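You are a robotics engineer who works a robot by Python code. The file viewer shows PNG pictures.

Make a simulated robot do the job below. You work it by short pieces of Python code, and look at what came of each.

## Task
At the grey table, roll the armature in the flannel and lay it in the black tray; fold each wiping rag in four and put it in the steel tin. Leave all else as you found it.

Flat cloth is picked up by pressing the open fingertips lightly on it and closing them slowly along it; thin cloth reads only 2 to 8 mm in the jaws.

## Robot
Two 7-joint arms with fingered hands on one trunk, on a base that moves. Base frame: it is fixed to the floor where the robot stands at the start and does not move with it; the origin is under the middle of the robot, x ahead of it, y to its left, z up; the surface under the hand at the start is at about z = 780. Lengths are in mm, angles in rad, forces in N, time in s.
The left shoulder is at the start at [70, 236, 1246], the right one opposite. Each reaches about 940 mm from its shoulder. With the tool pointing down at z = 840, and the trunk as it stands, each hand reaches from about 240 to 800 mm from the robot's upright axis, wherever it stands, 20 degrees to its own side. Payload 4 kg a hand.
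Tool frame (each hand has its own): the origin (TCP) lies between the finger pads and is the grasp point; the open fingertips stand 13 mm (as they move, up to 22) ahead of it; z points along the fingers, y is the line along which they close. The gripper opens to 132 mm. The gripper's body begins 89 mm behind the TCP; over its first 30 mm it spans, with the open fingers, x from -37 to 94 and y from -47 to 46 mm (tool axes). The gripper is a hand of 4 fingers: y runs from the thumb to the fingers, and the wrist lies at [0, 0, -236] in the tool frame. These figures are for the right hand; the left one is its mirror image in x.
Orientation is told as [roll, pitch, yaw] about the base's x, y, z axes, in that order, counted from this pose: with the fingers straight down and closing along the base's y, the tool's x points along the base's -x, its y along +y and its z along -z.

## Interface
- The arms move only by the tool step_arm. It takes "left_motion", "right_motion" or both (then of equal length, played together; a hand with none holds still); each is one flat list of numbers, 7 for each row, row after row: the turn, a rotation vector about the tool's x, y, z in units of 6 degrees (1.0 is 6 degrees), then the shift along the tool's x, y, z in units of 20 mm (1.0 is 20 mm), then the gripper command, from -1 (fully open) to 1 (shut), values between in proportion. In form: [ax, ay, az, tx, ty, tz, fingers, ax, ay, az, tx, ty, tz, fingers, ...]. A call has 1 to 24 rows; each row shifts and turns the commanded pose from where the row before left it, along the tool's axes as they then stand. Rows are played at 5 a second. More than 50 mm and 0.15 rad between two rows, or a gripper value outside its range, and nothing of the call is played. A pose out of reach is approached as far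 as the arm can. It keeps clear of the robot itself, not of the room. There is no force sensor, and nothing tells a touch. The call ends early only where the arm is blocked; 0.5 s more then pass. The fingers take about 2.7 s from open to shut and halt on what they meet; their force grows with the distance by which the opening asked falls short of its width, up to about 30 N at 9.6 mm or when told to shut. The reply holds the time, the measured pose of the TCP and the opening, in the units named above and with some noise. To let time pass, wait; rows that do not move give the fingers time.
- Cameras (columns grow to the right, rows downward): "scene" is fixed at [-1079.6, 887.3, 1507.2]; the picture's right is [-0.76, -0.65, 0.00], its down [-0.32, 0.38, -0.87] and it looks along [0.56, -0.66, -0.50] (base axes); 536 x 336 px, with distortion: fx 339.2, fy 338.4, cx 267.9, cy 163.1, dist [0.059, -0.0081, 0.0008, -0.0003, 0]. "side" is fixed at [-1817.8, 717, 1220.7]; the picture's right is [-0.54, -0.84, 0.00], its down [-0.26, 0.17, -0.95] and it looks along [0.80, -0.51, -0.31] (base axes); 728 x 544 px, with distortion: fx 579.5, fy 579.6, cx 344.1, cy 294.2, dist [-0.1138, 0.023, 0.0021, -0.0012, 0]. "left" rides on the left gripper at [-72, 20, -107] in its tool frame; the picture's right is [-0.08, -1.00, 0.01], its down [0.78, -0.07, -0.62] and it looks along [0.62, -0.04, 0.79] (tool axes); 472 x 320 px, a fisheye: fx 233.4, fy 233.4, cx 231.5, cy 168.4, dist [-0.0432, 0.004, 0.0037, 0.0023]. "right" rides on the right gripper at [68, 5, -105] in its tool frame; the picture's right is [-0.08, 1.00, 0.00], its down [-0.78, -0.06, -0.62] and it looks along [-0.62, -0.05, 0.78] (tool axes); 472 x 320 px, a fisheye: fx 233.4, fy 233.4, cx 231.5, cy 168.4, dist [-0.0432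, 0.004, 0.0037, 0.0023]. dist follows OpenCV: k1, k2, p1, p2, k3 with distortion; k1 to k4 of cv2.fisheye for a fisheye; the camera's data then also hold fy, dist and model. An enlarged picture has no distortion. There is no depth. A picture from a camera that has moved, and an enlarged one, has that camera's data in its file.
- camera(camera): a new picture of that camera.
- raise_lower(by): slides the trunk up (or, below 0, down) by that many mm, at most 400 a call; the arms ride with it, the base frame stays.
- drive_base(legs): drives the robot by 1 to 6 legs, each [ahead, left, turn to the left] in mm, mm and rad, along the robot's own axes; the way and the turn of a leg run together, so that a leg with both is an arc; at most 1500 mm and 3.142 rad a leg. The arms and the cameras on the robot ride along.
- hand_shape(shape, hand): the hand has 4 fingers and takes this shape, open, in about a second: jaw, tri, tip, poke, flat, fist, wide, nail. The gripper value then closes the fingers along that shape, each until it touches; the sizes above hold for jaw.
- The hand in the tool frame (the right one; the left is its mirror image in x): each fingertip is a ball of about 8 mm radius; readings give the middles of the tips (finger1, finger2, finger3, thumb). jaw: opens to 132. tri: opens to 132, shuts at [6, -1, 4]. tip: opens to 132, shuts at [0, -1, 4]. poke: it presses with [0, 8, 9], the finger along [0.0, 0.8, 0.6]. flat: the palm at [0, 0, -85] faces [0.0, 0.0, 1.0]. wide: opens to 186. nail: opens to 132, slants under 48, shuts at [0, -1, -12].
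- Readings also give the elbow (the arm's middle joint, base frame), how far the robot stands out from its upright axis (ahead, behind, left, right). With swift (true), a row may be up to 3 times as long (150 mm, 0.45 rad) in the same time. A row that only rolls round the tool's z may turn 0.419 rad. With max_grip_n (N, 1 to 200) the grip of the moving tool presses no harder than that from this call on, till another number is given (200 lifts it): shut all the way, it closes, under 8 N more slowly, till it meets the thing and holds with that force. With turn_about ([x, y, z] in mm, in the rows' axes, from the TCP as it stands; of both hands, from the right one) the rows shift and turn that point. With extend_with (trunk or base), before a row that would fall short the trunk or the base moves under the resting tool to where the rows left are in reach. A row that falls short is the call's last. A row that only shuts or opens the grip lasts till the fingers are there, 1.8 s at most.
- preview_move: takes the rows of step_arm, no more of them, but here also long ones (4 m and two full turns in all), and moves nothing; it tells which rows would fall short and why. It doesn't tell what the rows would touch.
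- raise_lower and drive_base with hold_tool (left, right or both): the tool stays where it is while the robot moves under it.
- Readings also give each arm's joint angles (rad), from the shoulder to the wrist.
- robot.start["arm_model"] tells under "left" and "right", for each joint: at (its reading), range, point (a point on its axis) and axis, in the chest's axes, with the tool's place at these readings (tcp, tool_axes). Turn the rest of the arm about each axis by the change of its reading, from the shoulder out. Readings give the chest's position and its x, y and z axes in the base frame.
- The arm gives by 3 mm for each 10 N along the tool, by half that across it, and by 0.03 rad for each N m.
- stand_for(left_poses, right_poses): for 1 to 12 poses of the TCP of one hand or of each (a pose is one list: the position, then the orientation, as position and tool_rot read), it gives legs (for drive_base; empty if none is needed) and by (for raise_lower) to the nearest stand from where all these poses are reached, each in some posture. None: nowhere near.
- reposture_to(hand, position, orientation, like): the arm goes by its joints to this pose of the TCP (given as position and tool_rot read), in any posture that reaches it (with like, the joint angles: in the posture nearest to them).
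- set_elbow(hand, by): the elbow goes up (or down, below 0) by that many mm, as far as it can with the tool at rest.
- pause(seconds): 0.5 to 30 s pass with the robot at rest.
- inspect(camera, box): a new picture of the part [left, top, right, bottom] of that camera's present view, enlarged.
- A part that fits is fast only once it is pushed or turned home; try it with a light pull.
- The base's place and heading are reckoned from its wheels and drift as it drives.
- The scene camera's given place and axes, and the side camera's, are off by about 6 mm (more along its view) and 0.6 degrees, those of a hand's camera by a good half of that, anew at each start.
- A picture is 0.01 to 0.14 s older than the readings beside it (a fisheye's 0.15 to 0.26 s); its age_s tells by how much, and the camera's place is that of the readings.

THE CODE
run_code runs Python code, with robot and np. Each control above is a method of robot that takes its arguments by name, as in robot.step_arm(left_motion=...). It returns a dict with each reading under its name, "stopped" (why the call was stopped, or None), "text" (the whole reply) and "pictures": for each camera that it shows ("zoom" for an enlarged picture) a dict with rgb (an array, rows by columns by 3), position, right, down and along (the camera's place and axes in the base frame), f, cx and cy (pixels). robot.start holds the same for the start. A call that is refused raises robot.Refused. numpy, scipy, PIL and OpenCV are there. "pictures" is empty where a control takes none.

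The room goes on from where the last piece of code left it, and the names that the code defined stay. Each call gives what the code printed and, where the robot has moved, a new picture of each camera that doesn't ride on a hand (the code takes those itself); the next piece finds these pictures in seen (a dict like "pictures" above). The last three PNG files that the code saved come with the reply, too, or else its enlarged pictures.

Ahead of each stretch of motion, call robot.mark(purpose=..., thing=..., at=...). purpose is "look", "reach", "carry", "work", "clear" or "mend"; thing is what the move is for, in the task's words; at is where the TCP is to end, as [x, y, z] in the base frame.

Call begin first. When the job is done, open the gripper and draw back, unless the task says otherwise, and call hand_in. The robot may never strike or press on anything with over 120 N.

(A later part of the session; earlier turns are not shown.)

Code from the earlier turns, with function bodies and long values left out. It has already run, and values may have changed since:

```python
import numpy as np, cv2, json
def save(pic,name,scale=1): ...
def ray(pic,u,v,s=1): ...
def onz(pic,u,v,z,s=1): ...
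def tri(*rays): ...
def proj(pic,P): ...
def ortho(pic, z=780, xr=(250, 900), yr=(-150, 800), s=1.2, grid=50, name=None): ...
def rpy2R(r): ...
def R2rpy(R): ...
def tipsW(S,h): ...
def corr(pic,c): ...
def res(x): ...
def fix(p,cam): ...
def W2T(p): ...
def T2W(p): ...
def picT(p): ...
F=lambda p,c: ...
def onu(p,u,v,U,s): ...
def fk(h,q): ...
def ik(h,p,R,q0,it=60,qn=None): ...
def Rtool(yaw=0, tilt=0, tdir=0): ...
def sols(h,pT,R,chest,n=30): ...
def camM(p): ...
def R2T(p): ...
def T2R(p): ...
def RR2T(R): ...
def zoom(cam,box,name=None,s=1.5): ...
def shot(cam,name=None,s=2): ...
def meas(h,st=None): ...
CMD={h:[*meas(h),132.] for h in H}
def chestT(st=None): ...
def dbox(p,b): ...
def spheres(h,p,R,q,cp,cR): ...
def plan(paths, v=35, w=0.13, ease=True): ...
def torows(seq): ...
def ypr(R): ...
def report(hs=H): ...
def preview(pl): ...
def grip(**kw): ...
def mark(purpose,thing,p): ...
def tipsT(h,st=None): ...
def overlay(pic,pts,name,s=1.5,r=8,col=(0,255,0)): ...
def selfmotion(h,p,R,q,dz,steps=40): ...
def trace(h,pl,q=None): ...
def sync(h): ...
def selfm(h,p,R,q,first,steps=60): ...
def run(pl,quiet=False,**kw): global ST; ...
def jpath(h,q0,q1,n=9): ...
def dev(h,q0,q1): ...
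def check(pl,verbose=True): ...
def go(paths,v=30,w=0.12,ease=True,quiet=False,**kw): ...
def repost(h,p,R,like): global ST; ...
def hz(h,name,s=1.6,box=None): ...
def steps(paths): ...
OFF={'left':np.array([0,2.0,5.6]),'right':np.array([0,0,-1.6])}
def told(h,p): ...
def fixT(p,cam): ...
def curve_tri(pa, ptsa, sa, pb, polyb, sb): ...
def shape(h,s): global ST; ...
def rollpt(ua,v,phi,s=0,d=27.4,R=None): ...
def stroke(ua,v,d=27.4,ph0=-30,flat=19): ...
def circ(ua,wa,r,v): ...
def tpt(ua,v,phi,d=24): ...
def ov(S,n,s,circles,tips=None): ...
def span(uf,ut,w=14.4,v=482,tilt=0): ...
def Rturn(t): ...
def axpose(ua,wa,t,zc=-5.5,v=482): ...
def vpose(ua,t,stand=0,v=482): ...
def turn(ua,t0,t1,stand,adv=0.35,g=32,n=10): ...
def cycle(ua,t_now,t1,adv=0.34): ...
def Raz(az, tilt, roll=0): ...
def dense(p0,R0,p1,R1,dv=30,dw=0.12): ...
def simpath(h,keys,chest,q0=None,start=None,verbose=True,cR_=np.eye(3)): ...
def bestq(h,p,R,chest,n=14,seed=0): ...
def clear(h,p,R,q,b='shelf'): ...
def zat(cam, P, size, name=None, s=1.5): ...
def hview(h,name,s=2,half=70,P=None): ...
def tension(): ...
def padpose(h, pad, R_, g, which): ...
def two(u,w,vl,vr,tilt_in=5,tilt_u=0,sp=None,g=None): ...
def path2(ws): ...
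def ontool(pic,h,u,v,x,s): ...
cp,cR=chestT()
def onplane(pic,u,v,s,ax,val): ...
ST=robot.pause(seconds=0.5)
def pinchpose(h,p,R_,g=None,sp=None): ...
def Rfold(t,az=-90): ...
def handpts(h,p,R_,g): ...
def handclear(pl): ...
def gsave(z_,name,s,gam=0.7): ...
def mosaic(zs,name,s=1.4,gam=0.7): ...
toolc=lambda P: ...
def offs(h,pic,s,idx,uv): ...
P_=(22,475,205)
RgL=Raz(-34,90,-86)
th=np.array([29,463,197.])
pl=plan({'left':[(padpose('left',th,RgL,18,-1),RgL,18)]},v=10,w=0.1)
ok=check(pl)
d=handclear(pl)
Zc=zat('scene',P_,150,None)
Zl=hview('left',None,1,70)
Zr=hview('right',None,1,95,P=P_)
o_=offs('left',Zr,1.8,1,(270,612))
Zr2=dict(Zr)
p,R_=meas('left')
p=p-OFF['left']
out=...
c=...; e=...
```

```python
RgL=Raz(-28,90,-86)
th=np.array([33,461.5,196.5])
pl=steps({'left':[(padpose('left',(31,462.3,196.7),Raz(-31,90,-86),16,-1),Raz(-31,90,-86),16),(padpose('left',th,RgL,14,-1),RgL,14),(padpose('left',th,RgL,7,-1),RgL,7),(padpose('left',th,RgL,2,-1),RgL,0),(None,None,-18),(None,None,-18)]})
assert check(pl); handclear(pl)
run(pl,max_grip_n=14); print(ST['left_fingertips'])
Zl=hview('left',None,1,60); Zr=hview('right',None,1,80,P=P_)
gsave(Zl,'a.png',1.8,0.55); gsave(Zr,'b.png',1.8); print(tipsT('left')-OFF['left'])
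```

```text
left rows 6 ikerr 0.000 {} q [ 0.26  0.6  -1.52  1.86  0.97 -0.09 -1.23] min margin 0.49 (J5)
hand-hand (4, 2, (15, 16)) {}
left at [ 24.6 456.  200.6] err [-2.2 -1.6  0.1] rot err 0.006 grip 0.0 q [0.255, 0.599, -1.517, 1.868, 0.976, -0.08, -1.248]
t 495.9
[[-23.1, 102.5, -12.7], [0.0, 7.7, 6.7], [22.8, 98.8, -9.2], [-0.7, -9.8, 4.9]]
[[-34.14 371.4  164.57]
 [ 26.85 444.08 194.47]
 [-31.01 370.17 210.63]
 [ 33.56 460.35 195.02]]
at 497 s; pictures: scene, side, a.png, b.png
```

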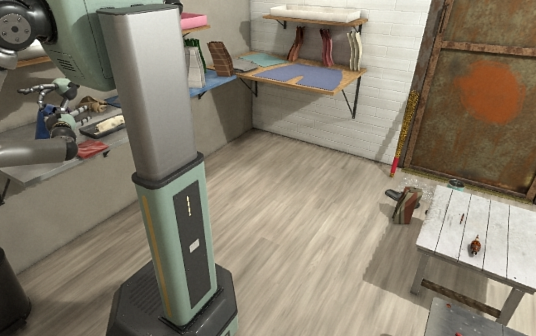

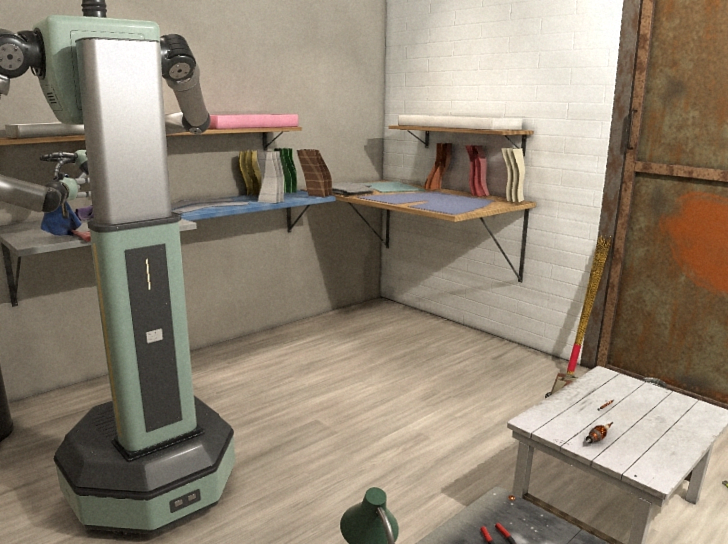

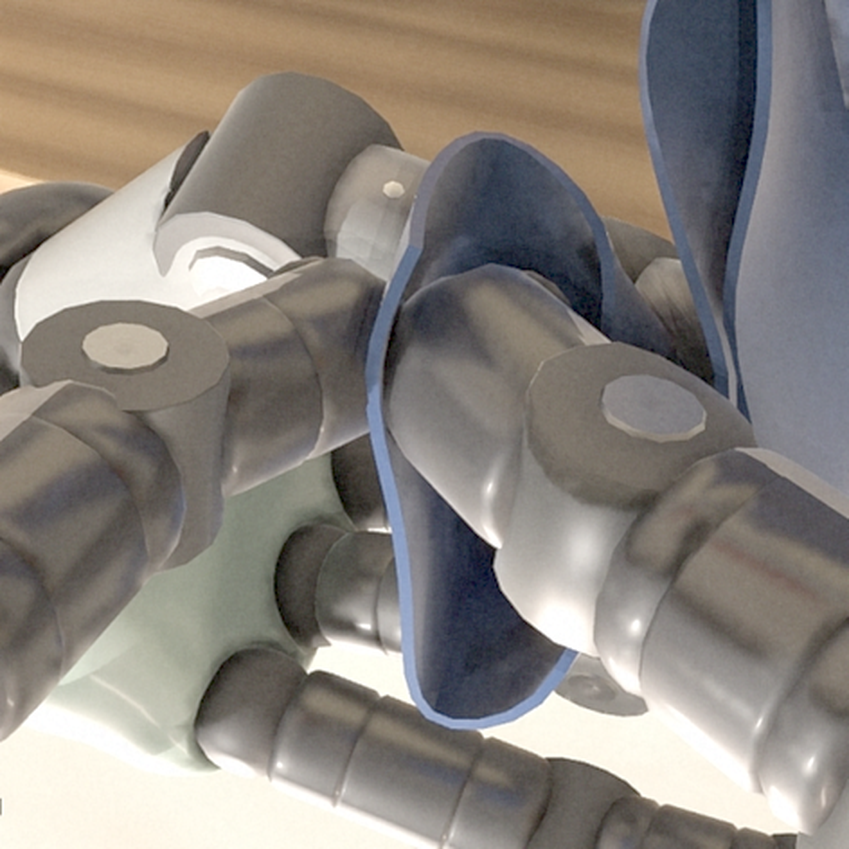

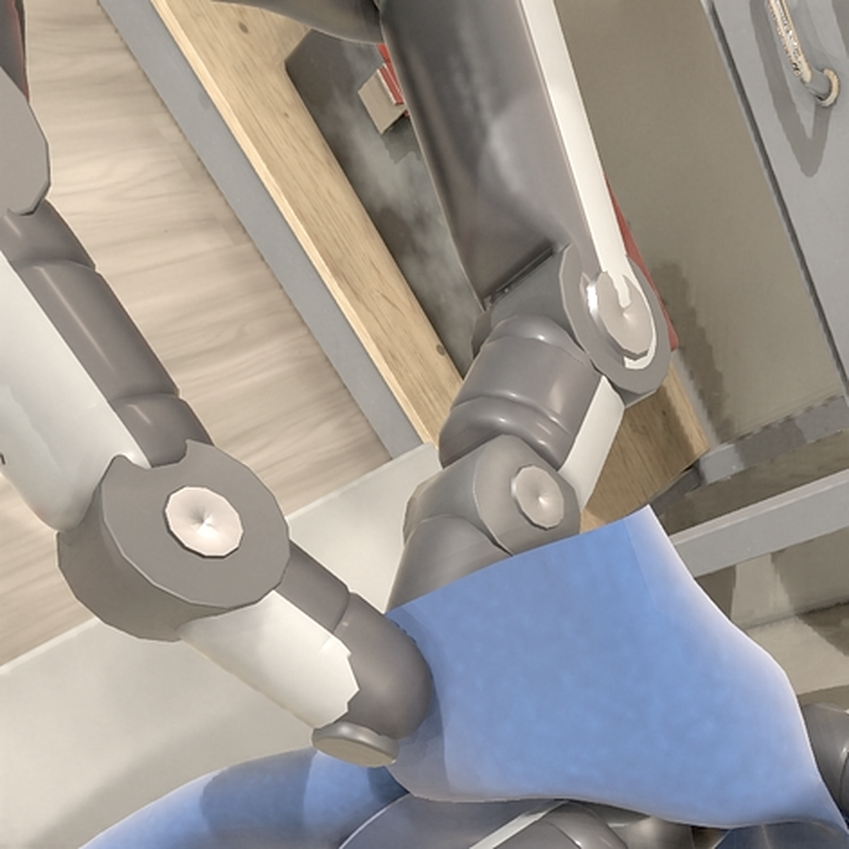

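```python
mark('carry','blue wiping rag',(125,520,320))
pl=plan({'left':[pinchpose('left',(24,455,198),Raz(-29,90,-88)),pinchpose('left',(4,470,214),Raz(-34,86,-105))]},v=12,w=0.09); ok=check(pl); d=handclear(pl); assert ok
run(pl); print(ST['left_fingertips'])
Zl=hview('left',None,1,80); Zr=hview('right',None,1,100,P=P_)
gsave(Zl,'a.png',1.6,0.55); gsave(Zr,'b.png',1.6)
simpath('left',[('r1',(10,500,240),Raz(-45,75,-160)),('r2',(60,525,285),Raz(-55,58,-220)),('r3',(125,520,320),Raz(-62,48,-270)),('spread',(150,690,260),Raz(-80,60,-270)),('lay',(-60,690,120),Raz(-80,65,-270)),('end',(85,690,20),Raz(-80,65,-300))],cp);
```

```text
left rows 6 ikerr 0.000 {} q [ 0.27  0.77 -1.5   2.04  0.84 -0.13 -0.89] min margin 0.47 (J4)
hand-hand (5, 0, (15, 16)) {}
left at [  0.3 473.7 218.9] err [-2.4 -1.5 -0.1] rot err 0.007 grip 0.0 q [0.253, 0.766, -1.497, 2.056, 0.838, -0.134, -0.916]
t 498.1
[[-22.9, 79.1, 3.5], [0.4, 7.9, 6.9], [22.9, 87.9, 0.3], [-0.5, -6.4, 4.0]]
r1       e0.000 mg 0.30 J4  [ 0.38  1.01 -1.37  2.22  0.39 -0.28  0.3 ] elbow [-289.  973.  402.]
r2       e0.000 mg 0.29 J4  [ 0.76  1.08 -1.16  2.22 -0.43 -0.31  1.9 ] elbow [-235.  989.  468.]
r3       e0.000 mg 0.11 J7  [ 1.02  0.87 -1.05  1.96 -0.93 -0.15  2.89] elbow [-157.  943.  481.]
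spread   e0.000 mg 0.52 J5  [ 1.    1.   -1.15  1.35 -0.94  0.67  2.12] elbow [-189.  972.  491.]
lay      e0.000 mg 0.81 J4  [ 0.35  1.26 -1.15  1.71 -0.37  0.67  2.03] elbow [-317. 1017.  475.]
end      e0.000 mg 0.68 J4  [ 0.73  0.67 -1.36  0.72 -0.71  0.99  2.26] elbow [-176.  888.  382.]
at 498 s; pictures: scene, side, a.png, b.png
```

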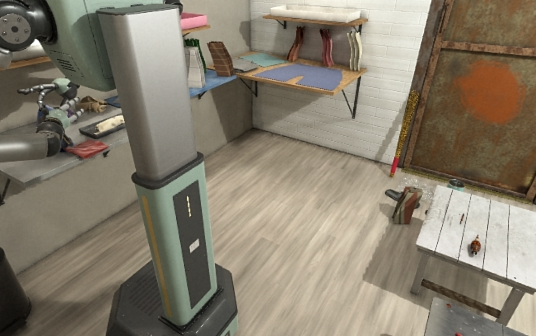

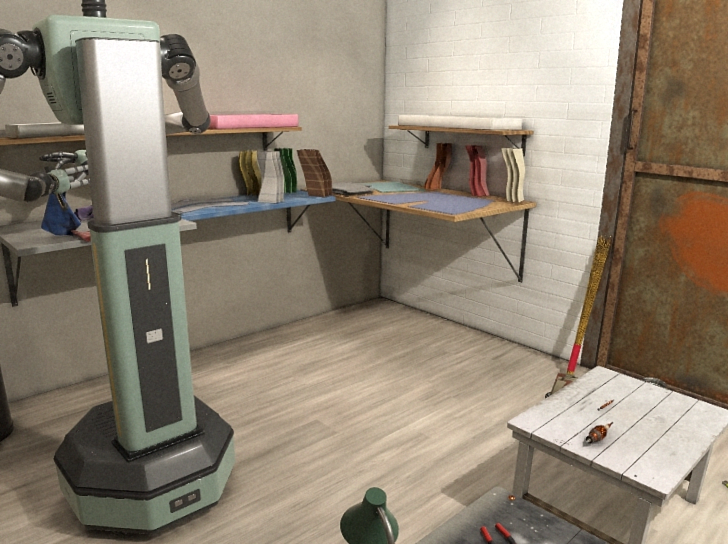

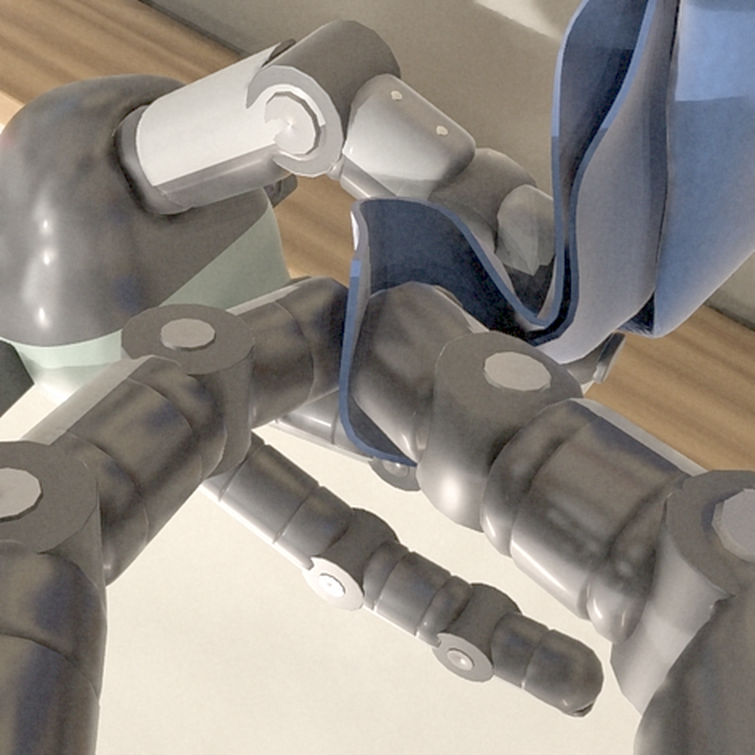

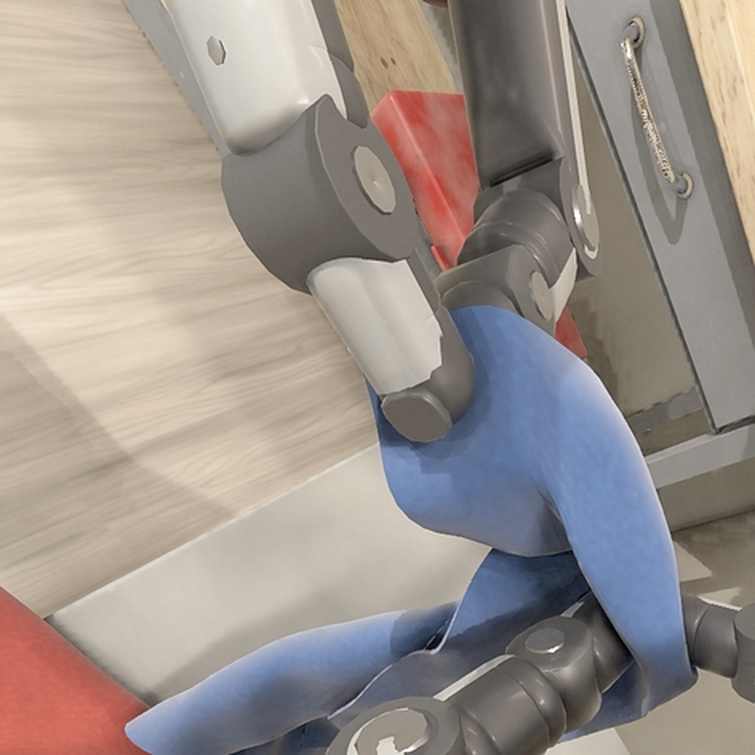

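```python
run(steps({'right':[(None,None,26)]}),quiet=True)
p0,R0_=CMD['right'][:2]
pL=[pinchpose('left',(2,482,224),Raz(-40,82,-125)),pinchpose('left',(22,510,255),Raz(-52,72,-172)),pinchpose('left',(75,535,290),Raz(-64,62,-222)),pinchpose('left',(132,545,306),Raz(-72,55,-262))]
pR=[(p0-R0_[:,2]*22+[3,0,0],R0_,48),((85,405,222),Raz(93,66,-185),54),((100,355,185),Raz(88,64,-230),54),((105,335,140),Raz(85,62,-270),54)]
pl=plan({'left':pL,'right':pR},v=30,w=0.135); ok=check(pl); d=handclear(pl); print([round(np.linalg.norm(p-OFF['left']-[108,452,10])) for p,R_,g in pl['left']]); assert ok and d>8
run(pl); print(ST['left_fingertips'])
Rp=shot('right','a.png',2.2); Zc=zat('scene',(110,490,150),400,'b.png',1.6); Zs=zat('side',(110,500,160),360,'c.png',1.3)
```

```text
left rows 22 ikerr 0.001 {} q [ 1.01  0.95 -1.1   1.81 -0.8   0.18  2.48] min margin 0.28 (J4)
right rows 22 ikerr 0.001 {} q [ 0.98  0.84 -1.55  1.35 -0.48  0.66 -0.93] min margin 0.56 (J5)
hand-hand (25, 1, (10, 20)) {}
[230, 232, 236, 240, 244, 248, 252, 256, 260, 264, 269, 273, 278, 282, 287, 291, 295, 299, 302, 306, 309, 312, 314]
left at [129.6 549.2 313.5] err [-3.4 -1.9  0.5] rot err 0.003 grip 0.0 q [1.011, 0.969, -1.107, 1.845, -0.794, 0.166, 2.496]
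right at [103.4 333.9 140.2] err [-1.6 -1.1  0.2] rot err 0.005 grip 51.6 q [0.974, 0.86, -1.545, 1.374, -0.475, 0.653, -0.934]
t 504.3
[[-23.2, 78.3, 3.9], [0.4, 7.9, 6.9], [22.9, 87.9, 0.3], [-0.1, -6.8, 3.3]]
at 506 s; pictures: scene, side, a.png, b.png, c.png
```

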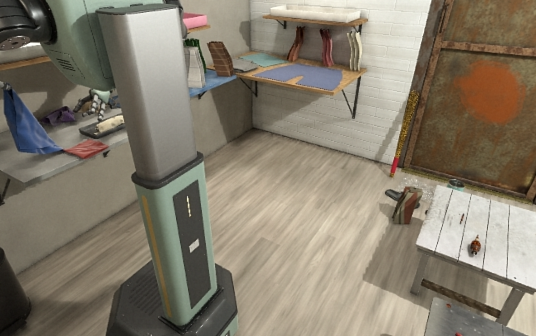

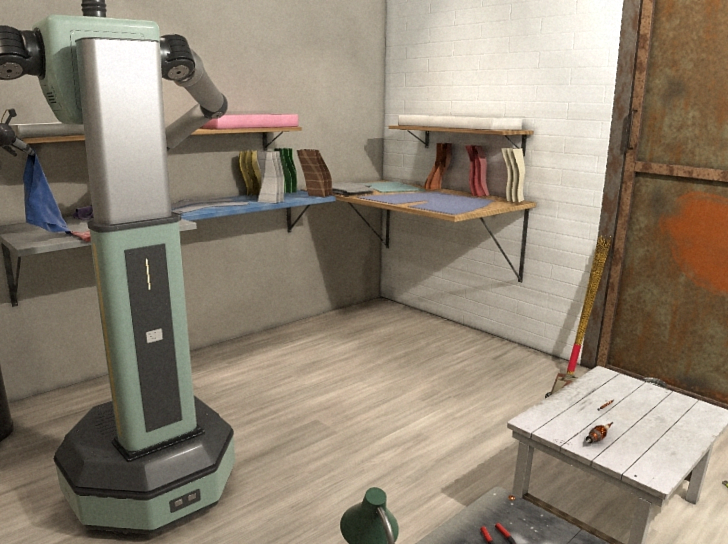

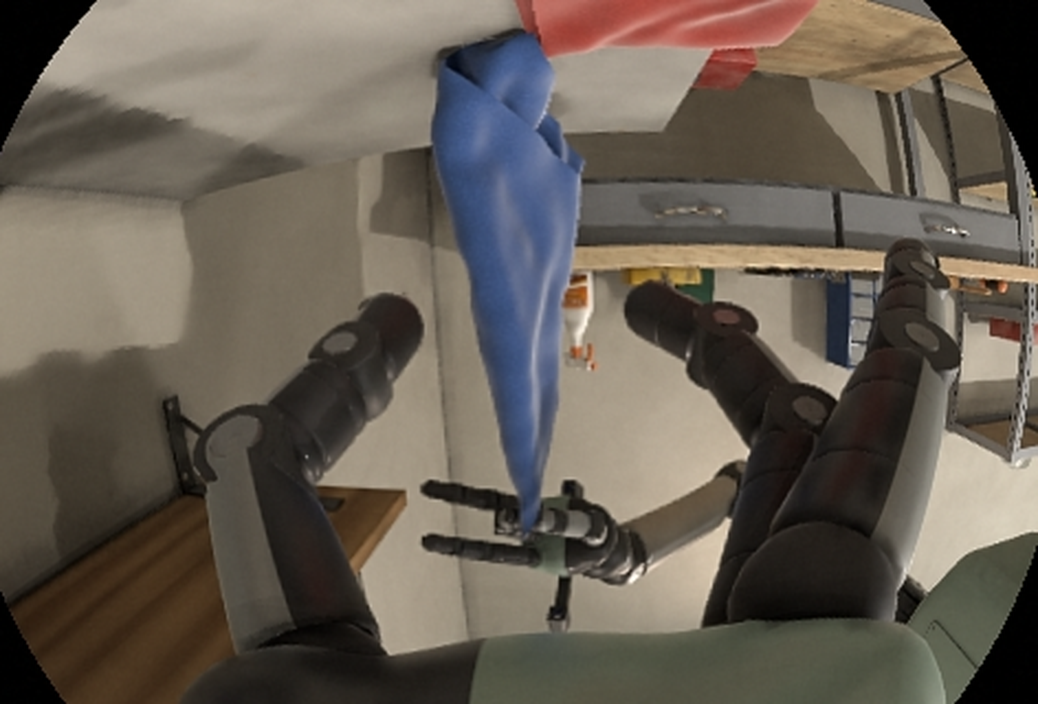

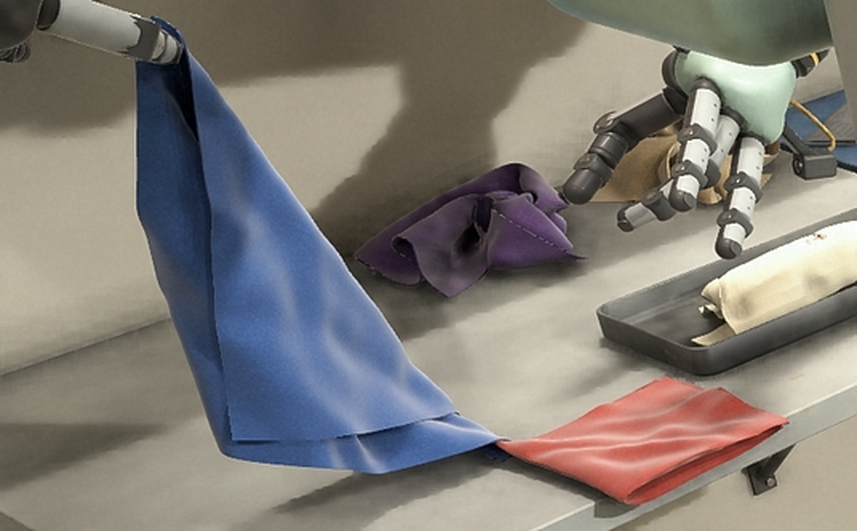

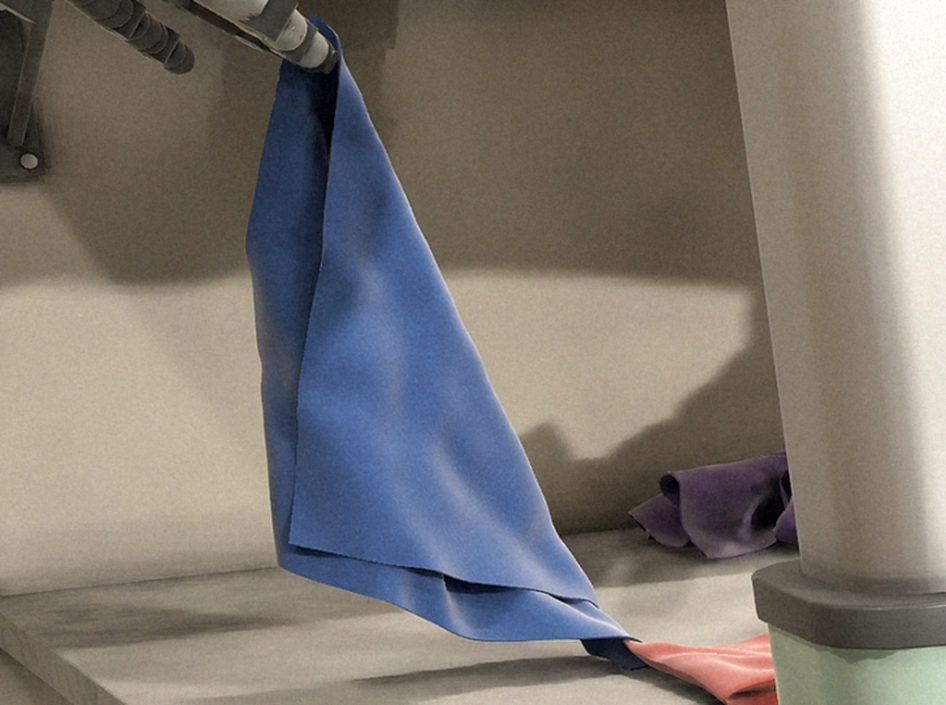

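```python
print('B corner',tri(ray(Zs,290,543,1.3),ray(Zc,231,440,1.6)),'link',tri(ray(Zs,625,641,1.3),ray(Zc,497,441,1.6)))
pL=[pinchpose('left',(70,522,308),Raz(-72,55,-262)),pinchpose('left',(28,470,308),Raz(-72,56,-262)),pinchpose('left',(28,415,306),Raz(-72,58,-262))]
pR=[((50,315,140),Raz(72,65,90),54),((-15,315,125),Raz(58,70,90),54),((-65,330,105),Raz(45,74,90),54)]
pl=plan({'left':pL,'right':pR},v=22,w=0.12); ok=check(pl); d=handclear(pl); print([round(np.linalg.norm(p-OFF['left']-[108,452,10])) for p,R_,g in pl['left']]); assert ok and d>8
mark('reach',"blue wiping rag's second corner",(25,420,85)); run(pl)
Rp=shot('right','a.png',2.2); Zc=zat('scene',(60,440,130),380,'b.png',1.6); Zs=zat('side',(60,460,160),360,'c.png',1.3)
```

```text
B corner (array([101.28, 599.65,  81.39]), [1.2, 1.2]) link (array([ 95.41, 458.87,  16.85]), [0.0, 0.0])
left rows 10 ikerr 0.000 {} q [ 0.9   0.83 -1.15  2.15 -0.67 -0.22  2.64] min margin 0.33 (J4)
right rows 10 ikerr 0.000 {} q [ 0.17  1.06 -1.48  1.91  0.6   0.14 -0.95] min margin 0.60 (J4)
hand-hand (205, 7, (15, 5)) {}
[314, 313, 312, 311, 310, 310, 311, 310, 309, 309, 309]
left at [ 26.2 419.  313.1] err [-2.8 -2.2  0.3] rot err 0.005 grip 0.0 q [0.894, 0.827, -1.15, 2.169, -0.679, -0.241, 2.644]
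right at [-66.7 328.9 105.6] err [-1.7 -1.1  0.6] rot err 0.007 grip 51.6 q [0.182, 1.072, -1.51, 1.913, 0.62, 0.155, -0.941]
t 509.0
at 512 s; pictures: scene, side, a.png, b.png, c.png
```

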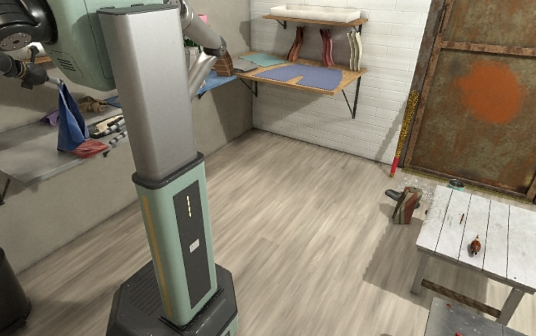

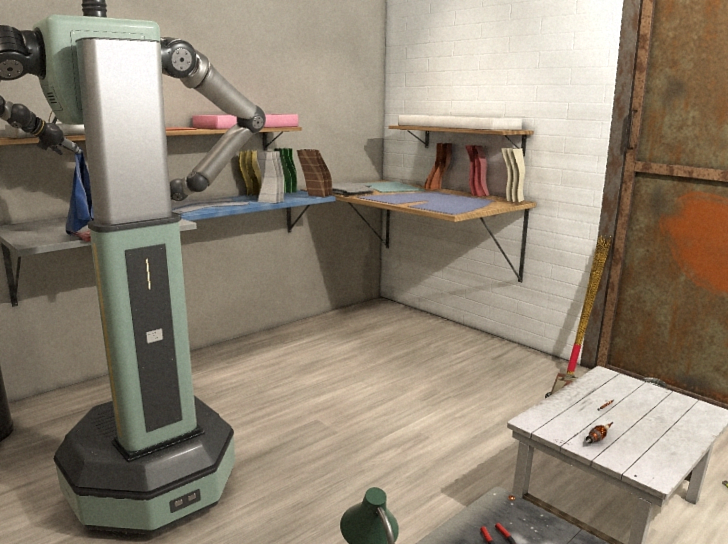

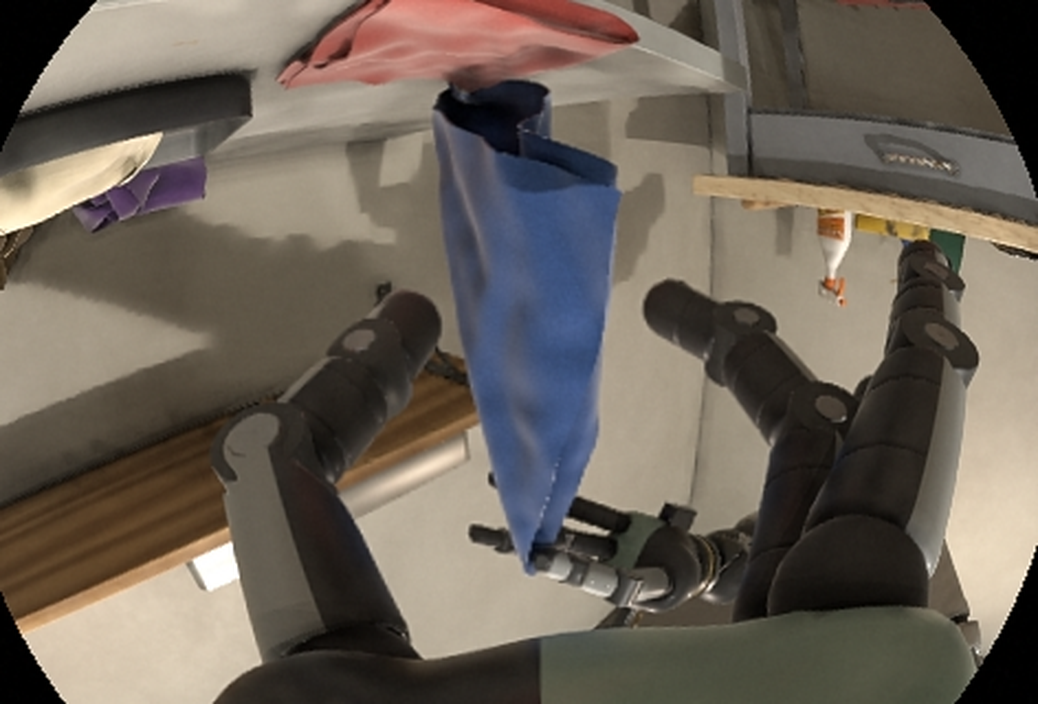

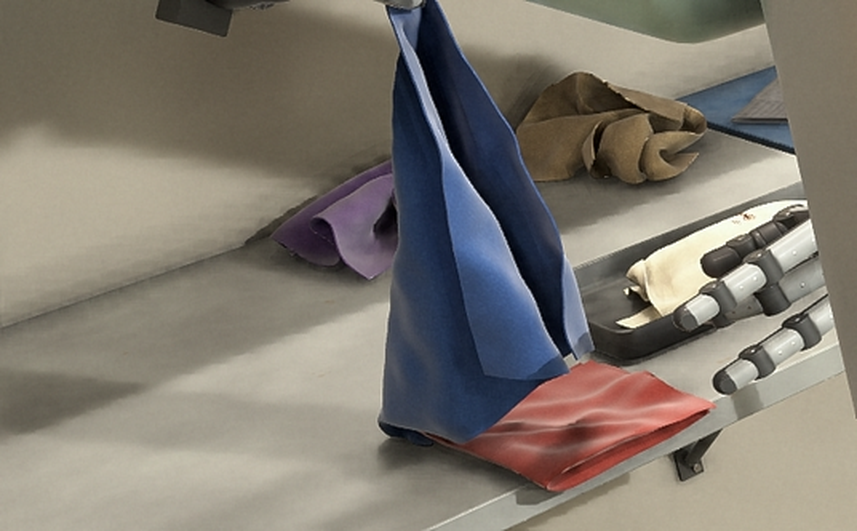

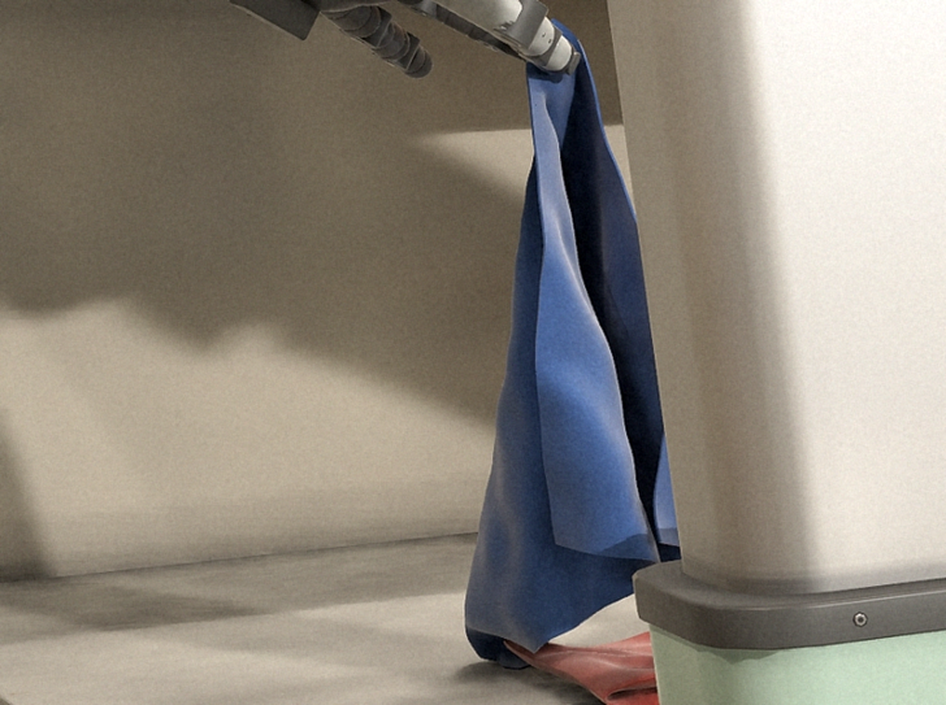

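```python
P0,e=tri(ray(Rp,620,191,2.2),ray(Zc,577,360,1.6)); print(P0,e)
P_=P0+[10,0,10]
Zs=zat('side',P_+[0,25,0],130,None); Zc=zat('scene',P_,130,None); Zr=hview('right',None,1,50,P=P_); Zl=hview('left',None,1,45,P=P_)
gsave(Zr,'a.png',1.8,0.55); gsave(Zl,'b.png',1.8,0.55); mosaic([Zs,Zc],'c.png',1.3,0.55)
```

```text
[-33.64 413.78  79.87] [0.5, 0.5]
offsets [   0  946 1642]
at 512 s; pictures: a.png, b.png, c.png
```

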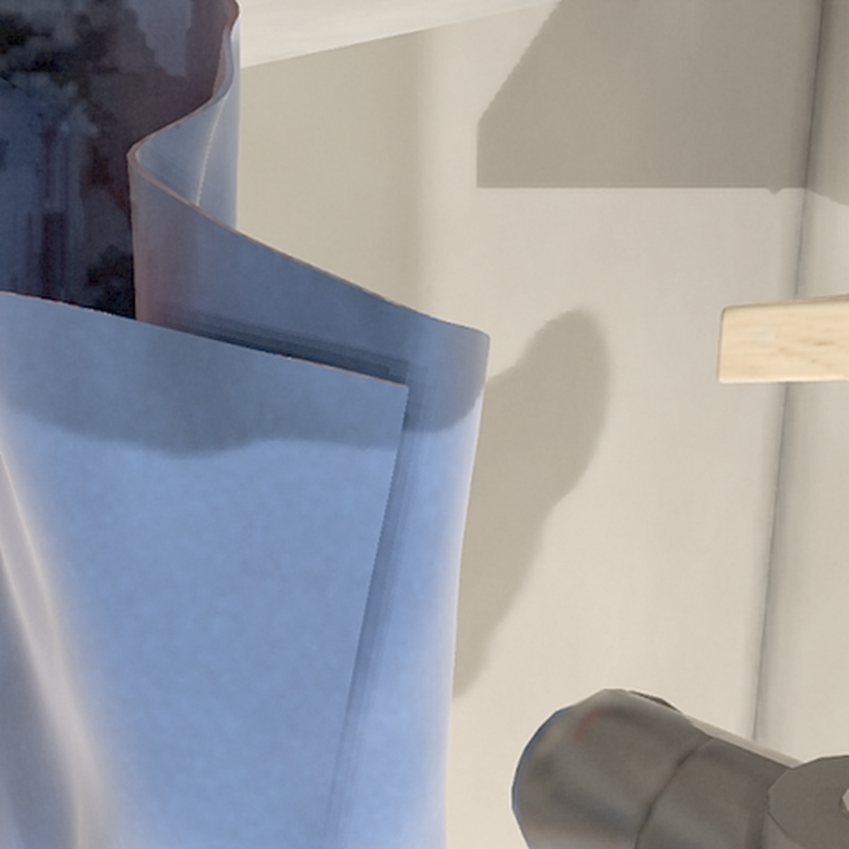

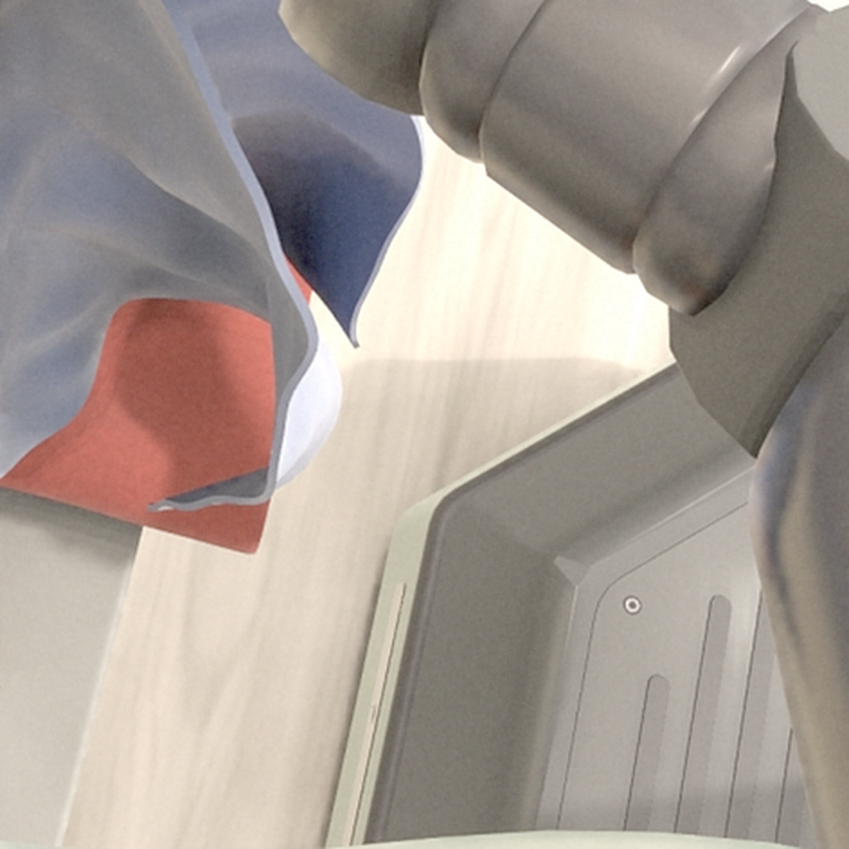

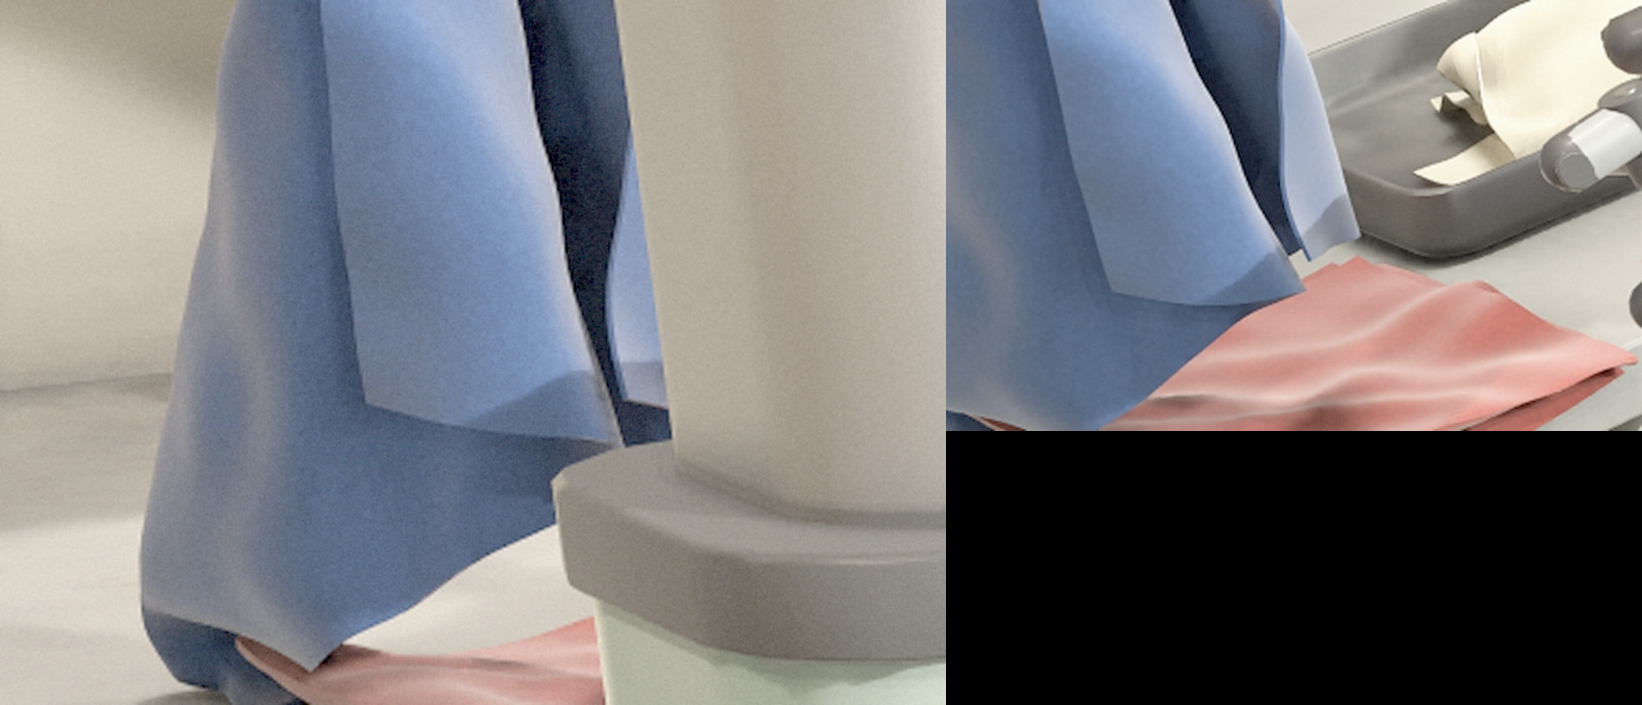

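```python
C2,e=tri(ray(Zr,409,385,1.8),ray(Zl,356,346,1.8),ray(Zs,624,400,1.3),ray(Zc,1310-946,261,1.3)); print('corner',C2.round(1),e)
print('B lower hem'); curve_tri(Zr,[(330,366),(240,344),(130,318),(10,294)],1.8,Zc,[(364,261),(385,248),(414,237)],1.3)
print('B lower hem, left cam'); curve_tri(Zr,[(330,366),(240,344),(130,318),(10,294)],1.8,Zl,[(356,346),(320,300),(283,255),(230,200)],1.8)
print('B upper hem'); curve_tri(Zr,[(392,480),(365,620),(340,780)],1.8,Zs,[(624,400),(614,340),(609,280),(617,210),(632,140)],1.3)
print('A fold',tri(ray(Zr,489,338,1.8),ray(Zs,622,444,1.3),ray(Zc,1305-946,291,1.3)))
print('A corner',tri(ray(Zl,150,507,1.8),ray(Zs,366,403,1.3),ray(Zc,1112-946,291,1.3)))
print('A hem'); curve_tri(Zr,[(420,313),(330,275),(240,230),(135,160)],1.8,Zl,[(340,400),(320,345),(270,318),(200,302),(130,300),(105,350)],1.8)
```

```text
corner [-24.  411.8  77.5] [4.8, 6.3, 1.4, 1.9]
B lower hem
(330, 366) [-21.8 406.8  75.9] [0.0, 0.0]
(240, 344) [-14.6 398.8  72.6] [0.0, 0.0]
(130, 318) [ -6.9 388.4  68.6] [0.1, 0.1]
(10, 294) [  5.8 381.8  63.7] [1.4, 1.4]
B lower hem, left cam
(330, 366) [-21.2 406.6  75.9] [0.6, 0.6]
(240, 344) [-13.9 399.9  72.6] [0.1, 0.1]
(130, 318) [ -3.8 391.3  68.7] [0.0, 0.0]
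(10, 294) [  7.4 383.   64.8] [0.5, 0.5]
B upper hem
(392, 480) [-25.6 414.   89.9] [0.0, 0.0]
(365, 620) [-23.2 411.2 106.9] [0.1, 0.1]
(340, 780) [-23.5 405.2 126.5] [0.0, 0.0]
A fold (array([-34.93, 420.11,  72.79]), [1.5, 2.8, 2.1])
A corner (array([  9.74, 448.86,  75.2 ]), [4.7, 2.9, 2.5])
A hem
(420, 313) [-23.2 417.6  70.9] [3.2, 3.2]
(330, 275) [-18.7 411.3  65.8] [0.1, 0.1]
(240, 230) [-11.  403.9  60. ] [0.0, 0.0]
(135, 160) [  3.4 401.5  50.8] [0.1, 0.1]
at 512 s; pictures: none, as the robot has not moved
```

```python
pL=[pinchpose('left',(50,385,307),Raz(-64,62,-268)),pinchpose('left',(82,366,307),Raz(-56,66,-274))]
pR=[((-62,318,104),Raz(40,74,90),52),((-55,305,102),Raz(34,74,90),50)]
pl=plan({'left':pL,'right':pR},v=14,w=0.09); ok=check(pl); d=handclear(pl); print([round(np.linalg.norm(p-OFF['left']-[97,457,14])) for p,R_,g in pl['left']]); assert ok and d>8
run(pl)
Rp=shot('right','a.png',2.2); Zc=zat('scene',(50,380,100),260,'b.png',1.6); Zl=hview('left',None,1,65,P=(30,370,75)); gsave(Zl,'c.png',1.8,0.55)
```

```text
left rows 7 ikerr 0.001 {} q [ 0.75  0.66 -1.14  2.08 -0.38 -0.52  2.73] min margin 0.27 (J7)
right rows 7 ikerr 0.001 {} q [ 0.1   1.02 -1.48  1.91  0.78  0.04 -0.94] min margin 0.60 (J4)
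hand-hand (211, 0, (17, 5)) {}
[303, 304, 304, 305, 305, 306, 306, 307]
left at [ 78.5 370.3 313.5] err [-3.5 -1.8  0.2] rot err 0.003 grip 0.0 q [0.752, 0.654, -1.155, 2.096, -0.375, -0.55, 2.735]
right at [-56.7 303.1 102.5] err [-1.7 -1.9  0.5] rot err 0.004 grip 50.4 q [0.089, 1.035, -1.475, 1.915, 0.794, 0.054, -0.944]
t 514.3
at 517 s; pictures: scene, side, a.png, b.png, c.png
```

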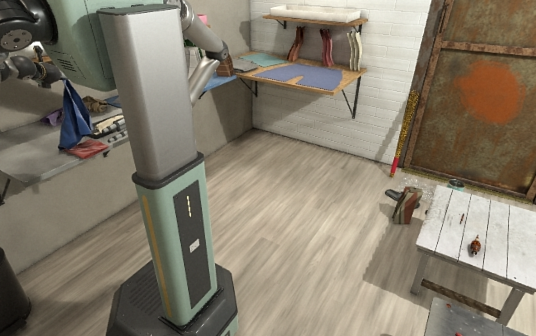

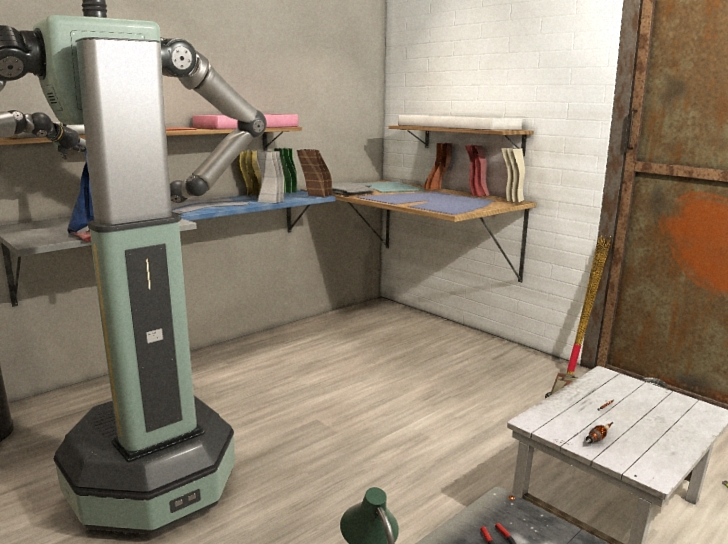

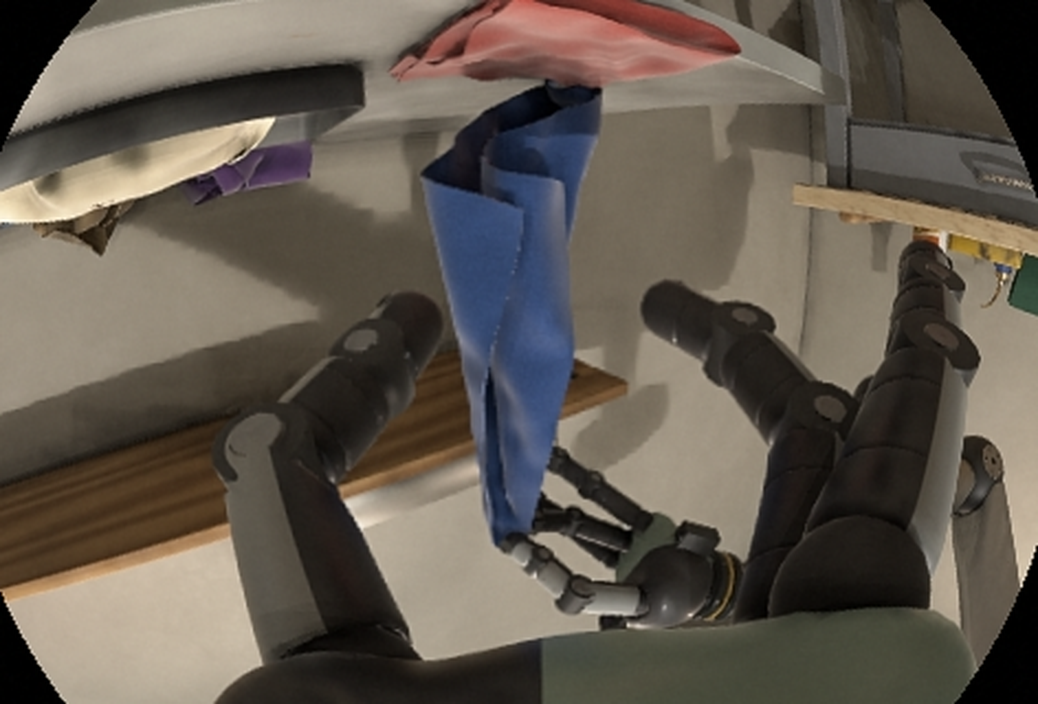

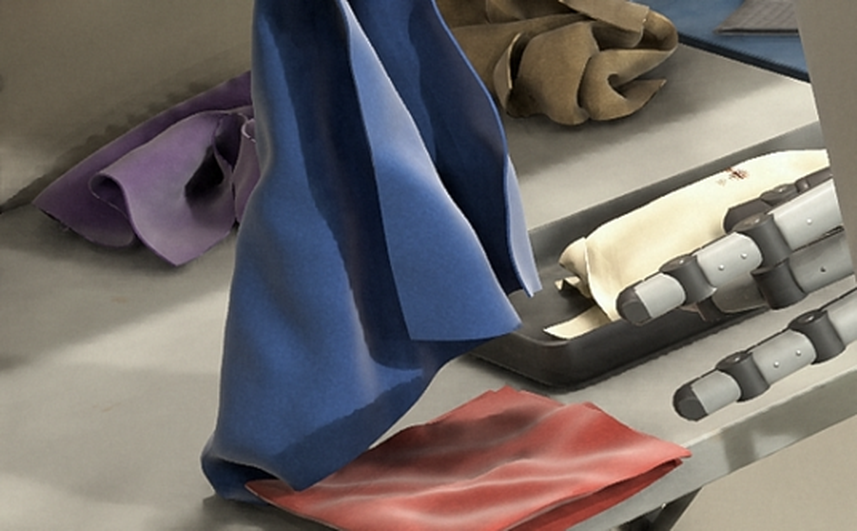

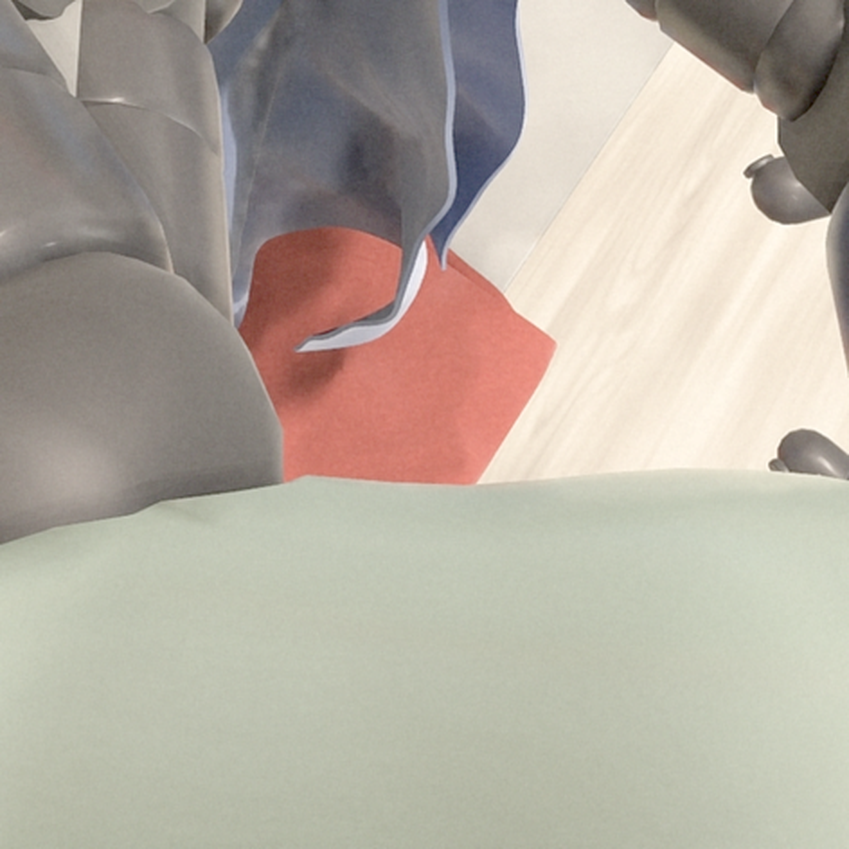

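```python
P0,e=tri(ray(Rp,522,210,2.2),ray(Zl,444,268,1.8)); print(P0,e)
P_=P0+[8,0,5]
Zc=zat('scene',P_,110,None); Zr=hview('right',None,1,45,P=P_); Zl=hview('left',None,1,36,P=P_)
gsave(Zr,'a.png',1.8,0.55); gsave(Zl,'b.png',1.8,0.55); gsave(Zc,'c.png',1.8,0.55)
```

```text
[ 31.93 351.01  84.82] [6.7, 6.7]
at 517 s; pictures: a.png, b.png, c.png
```

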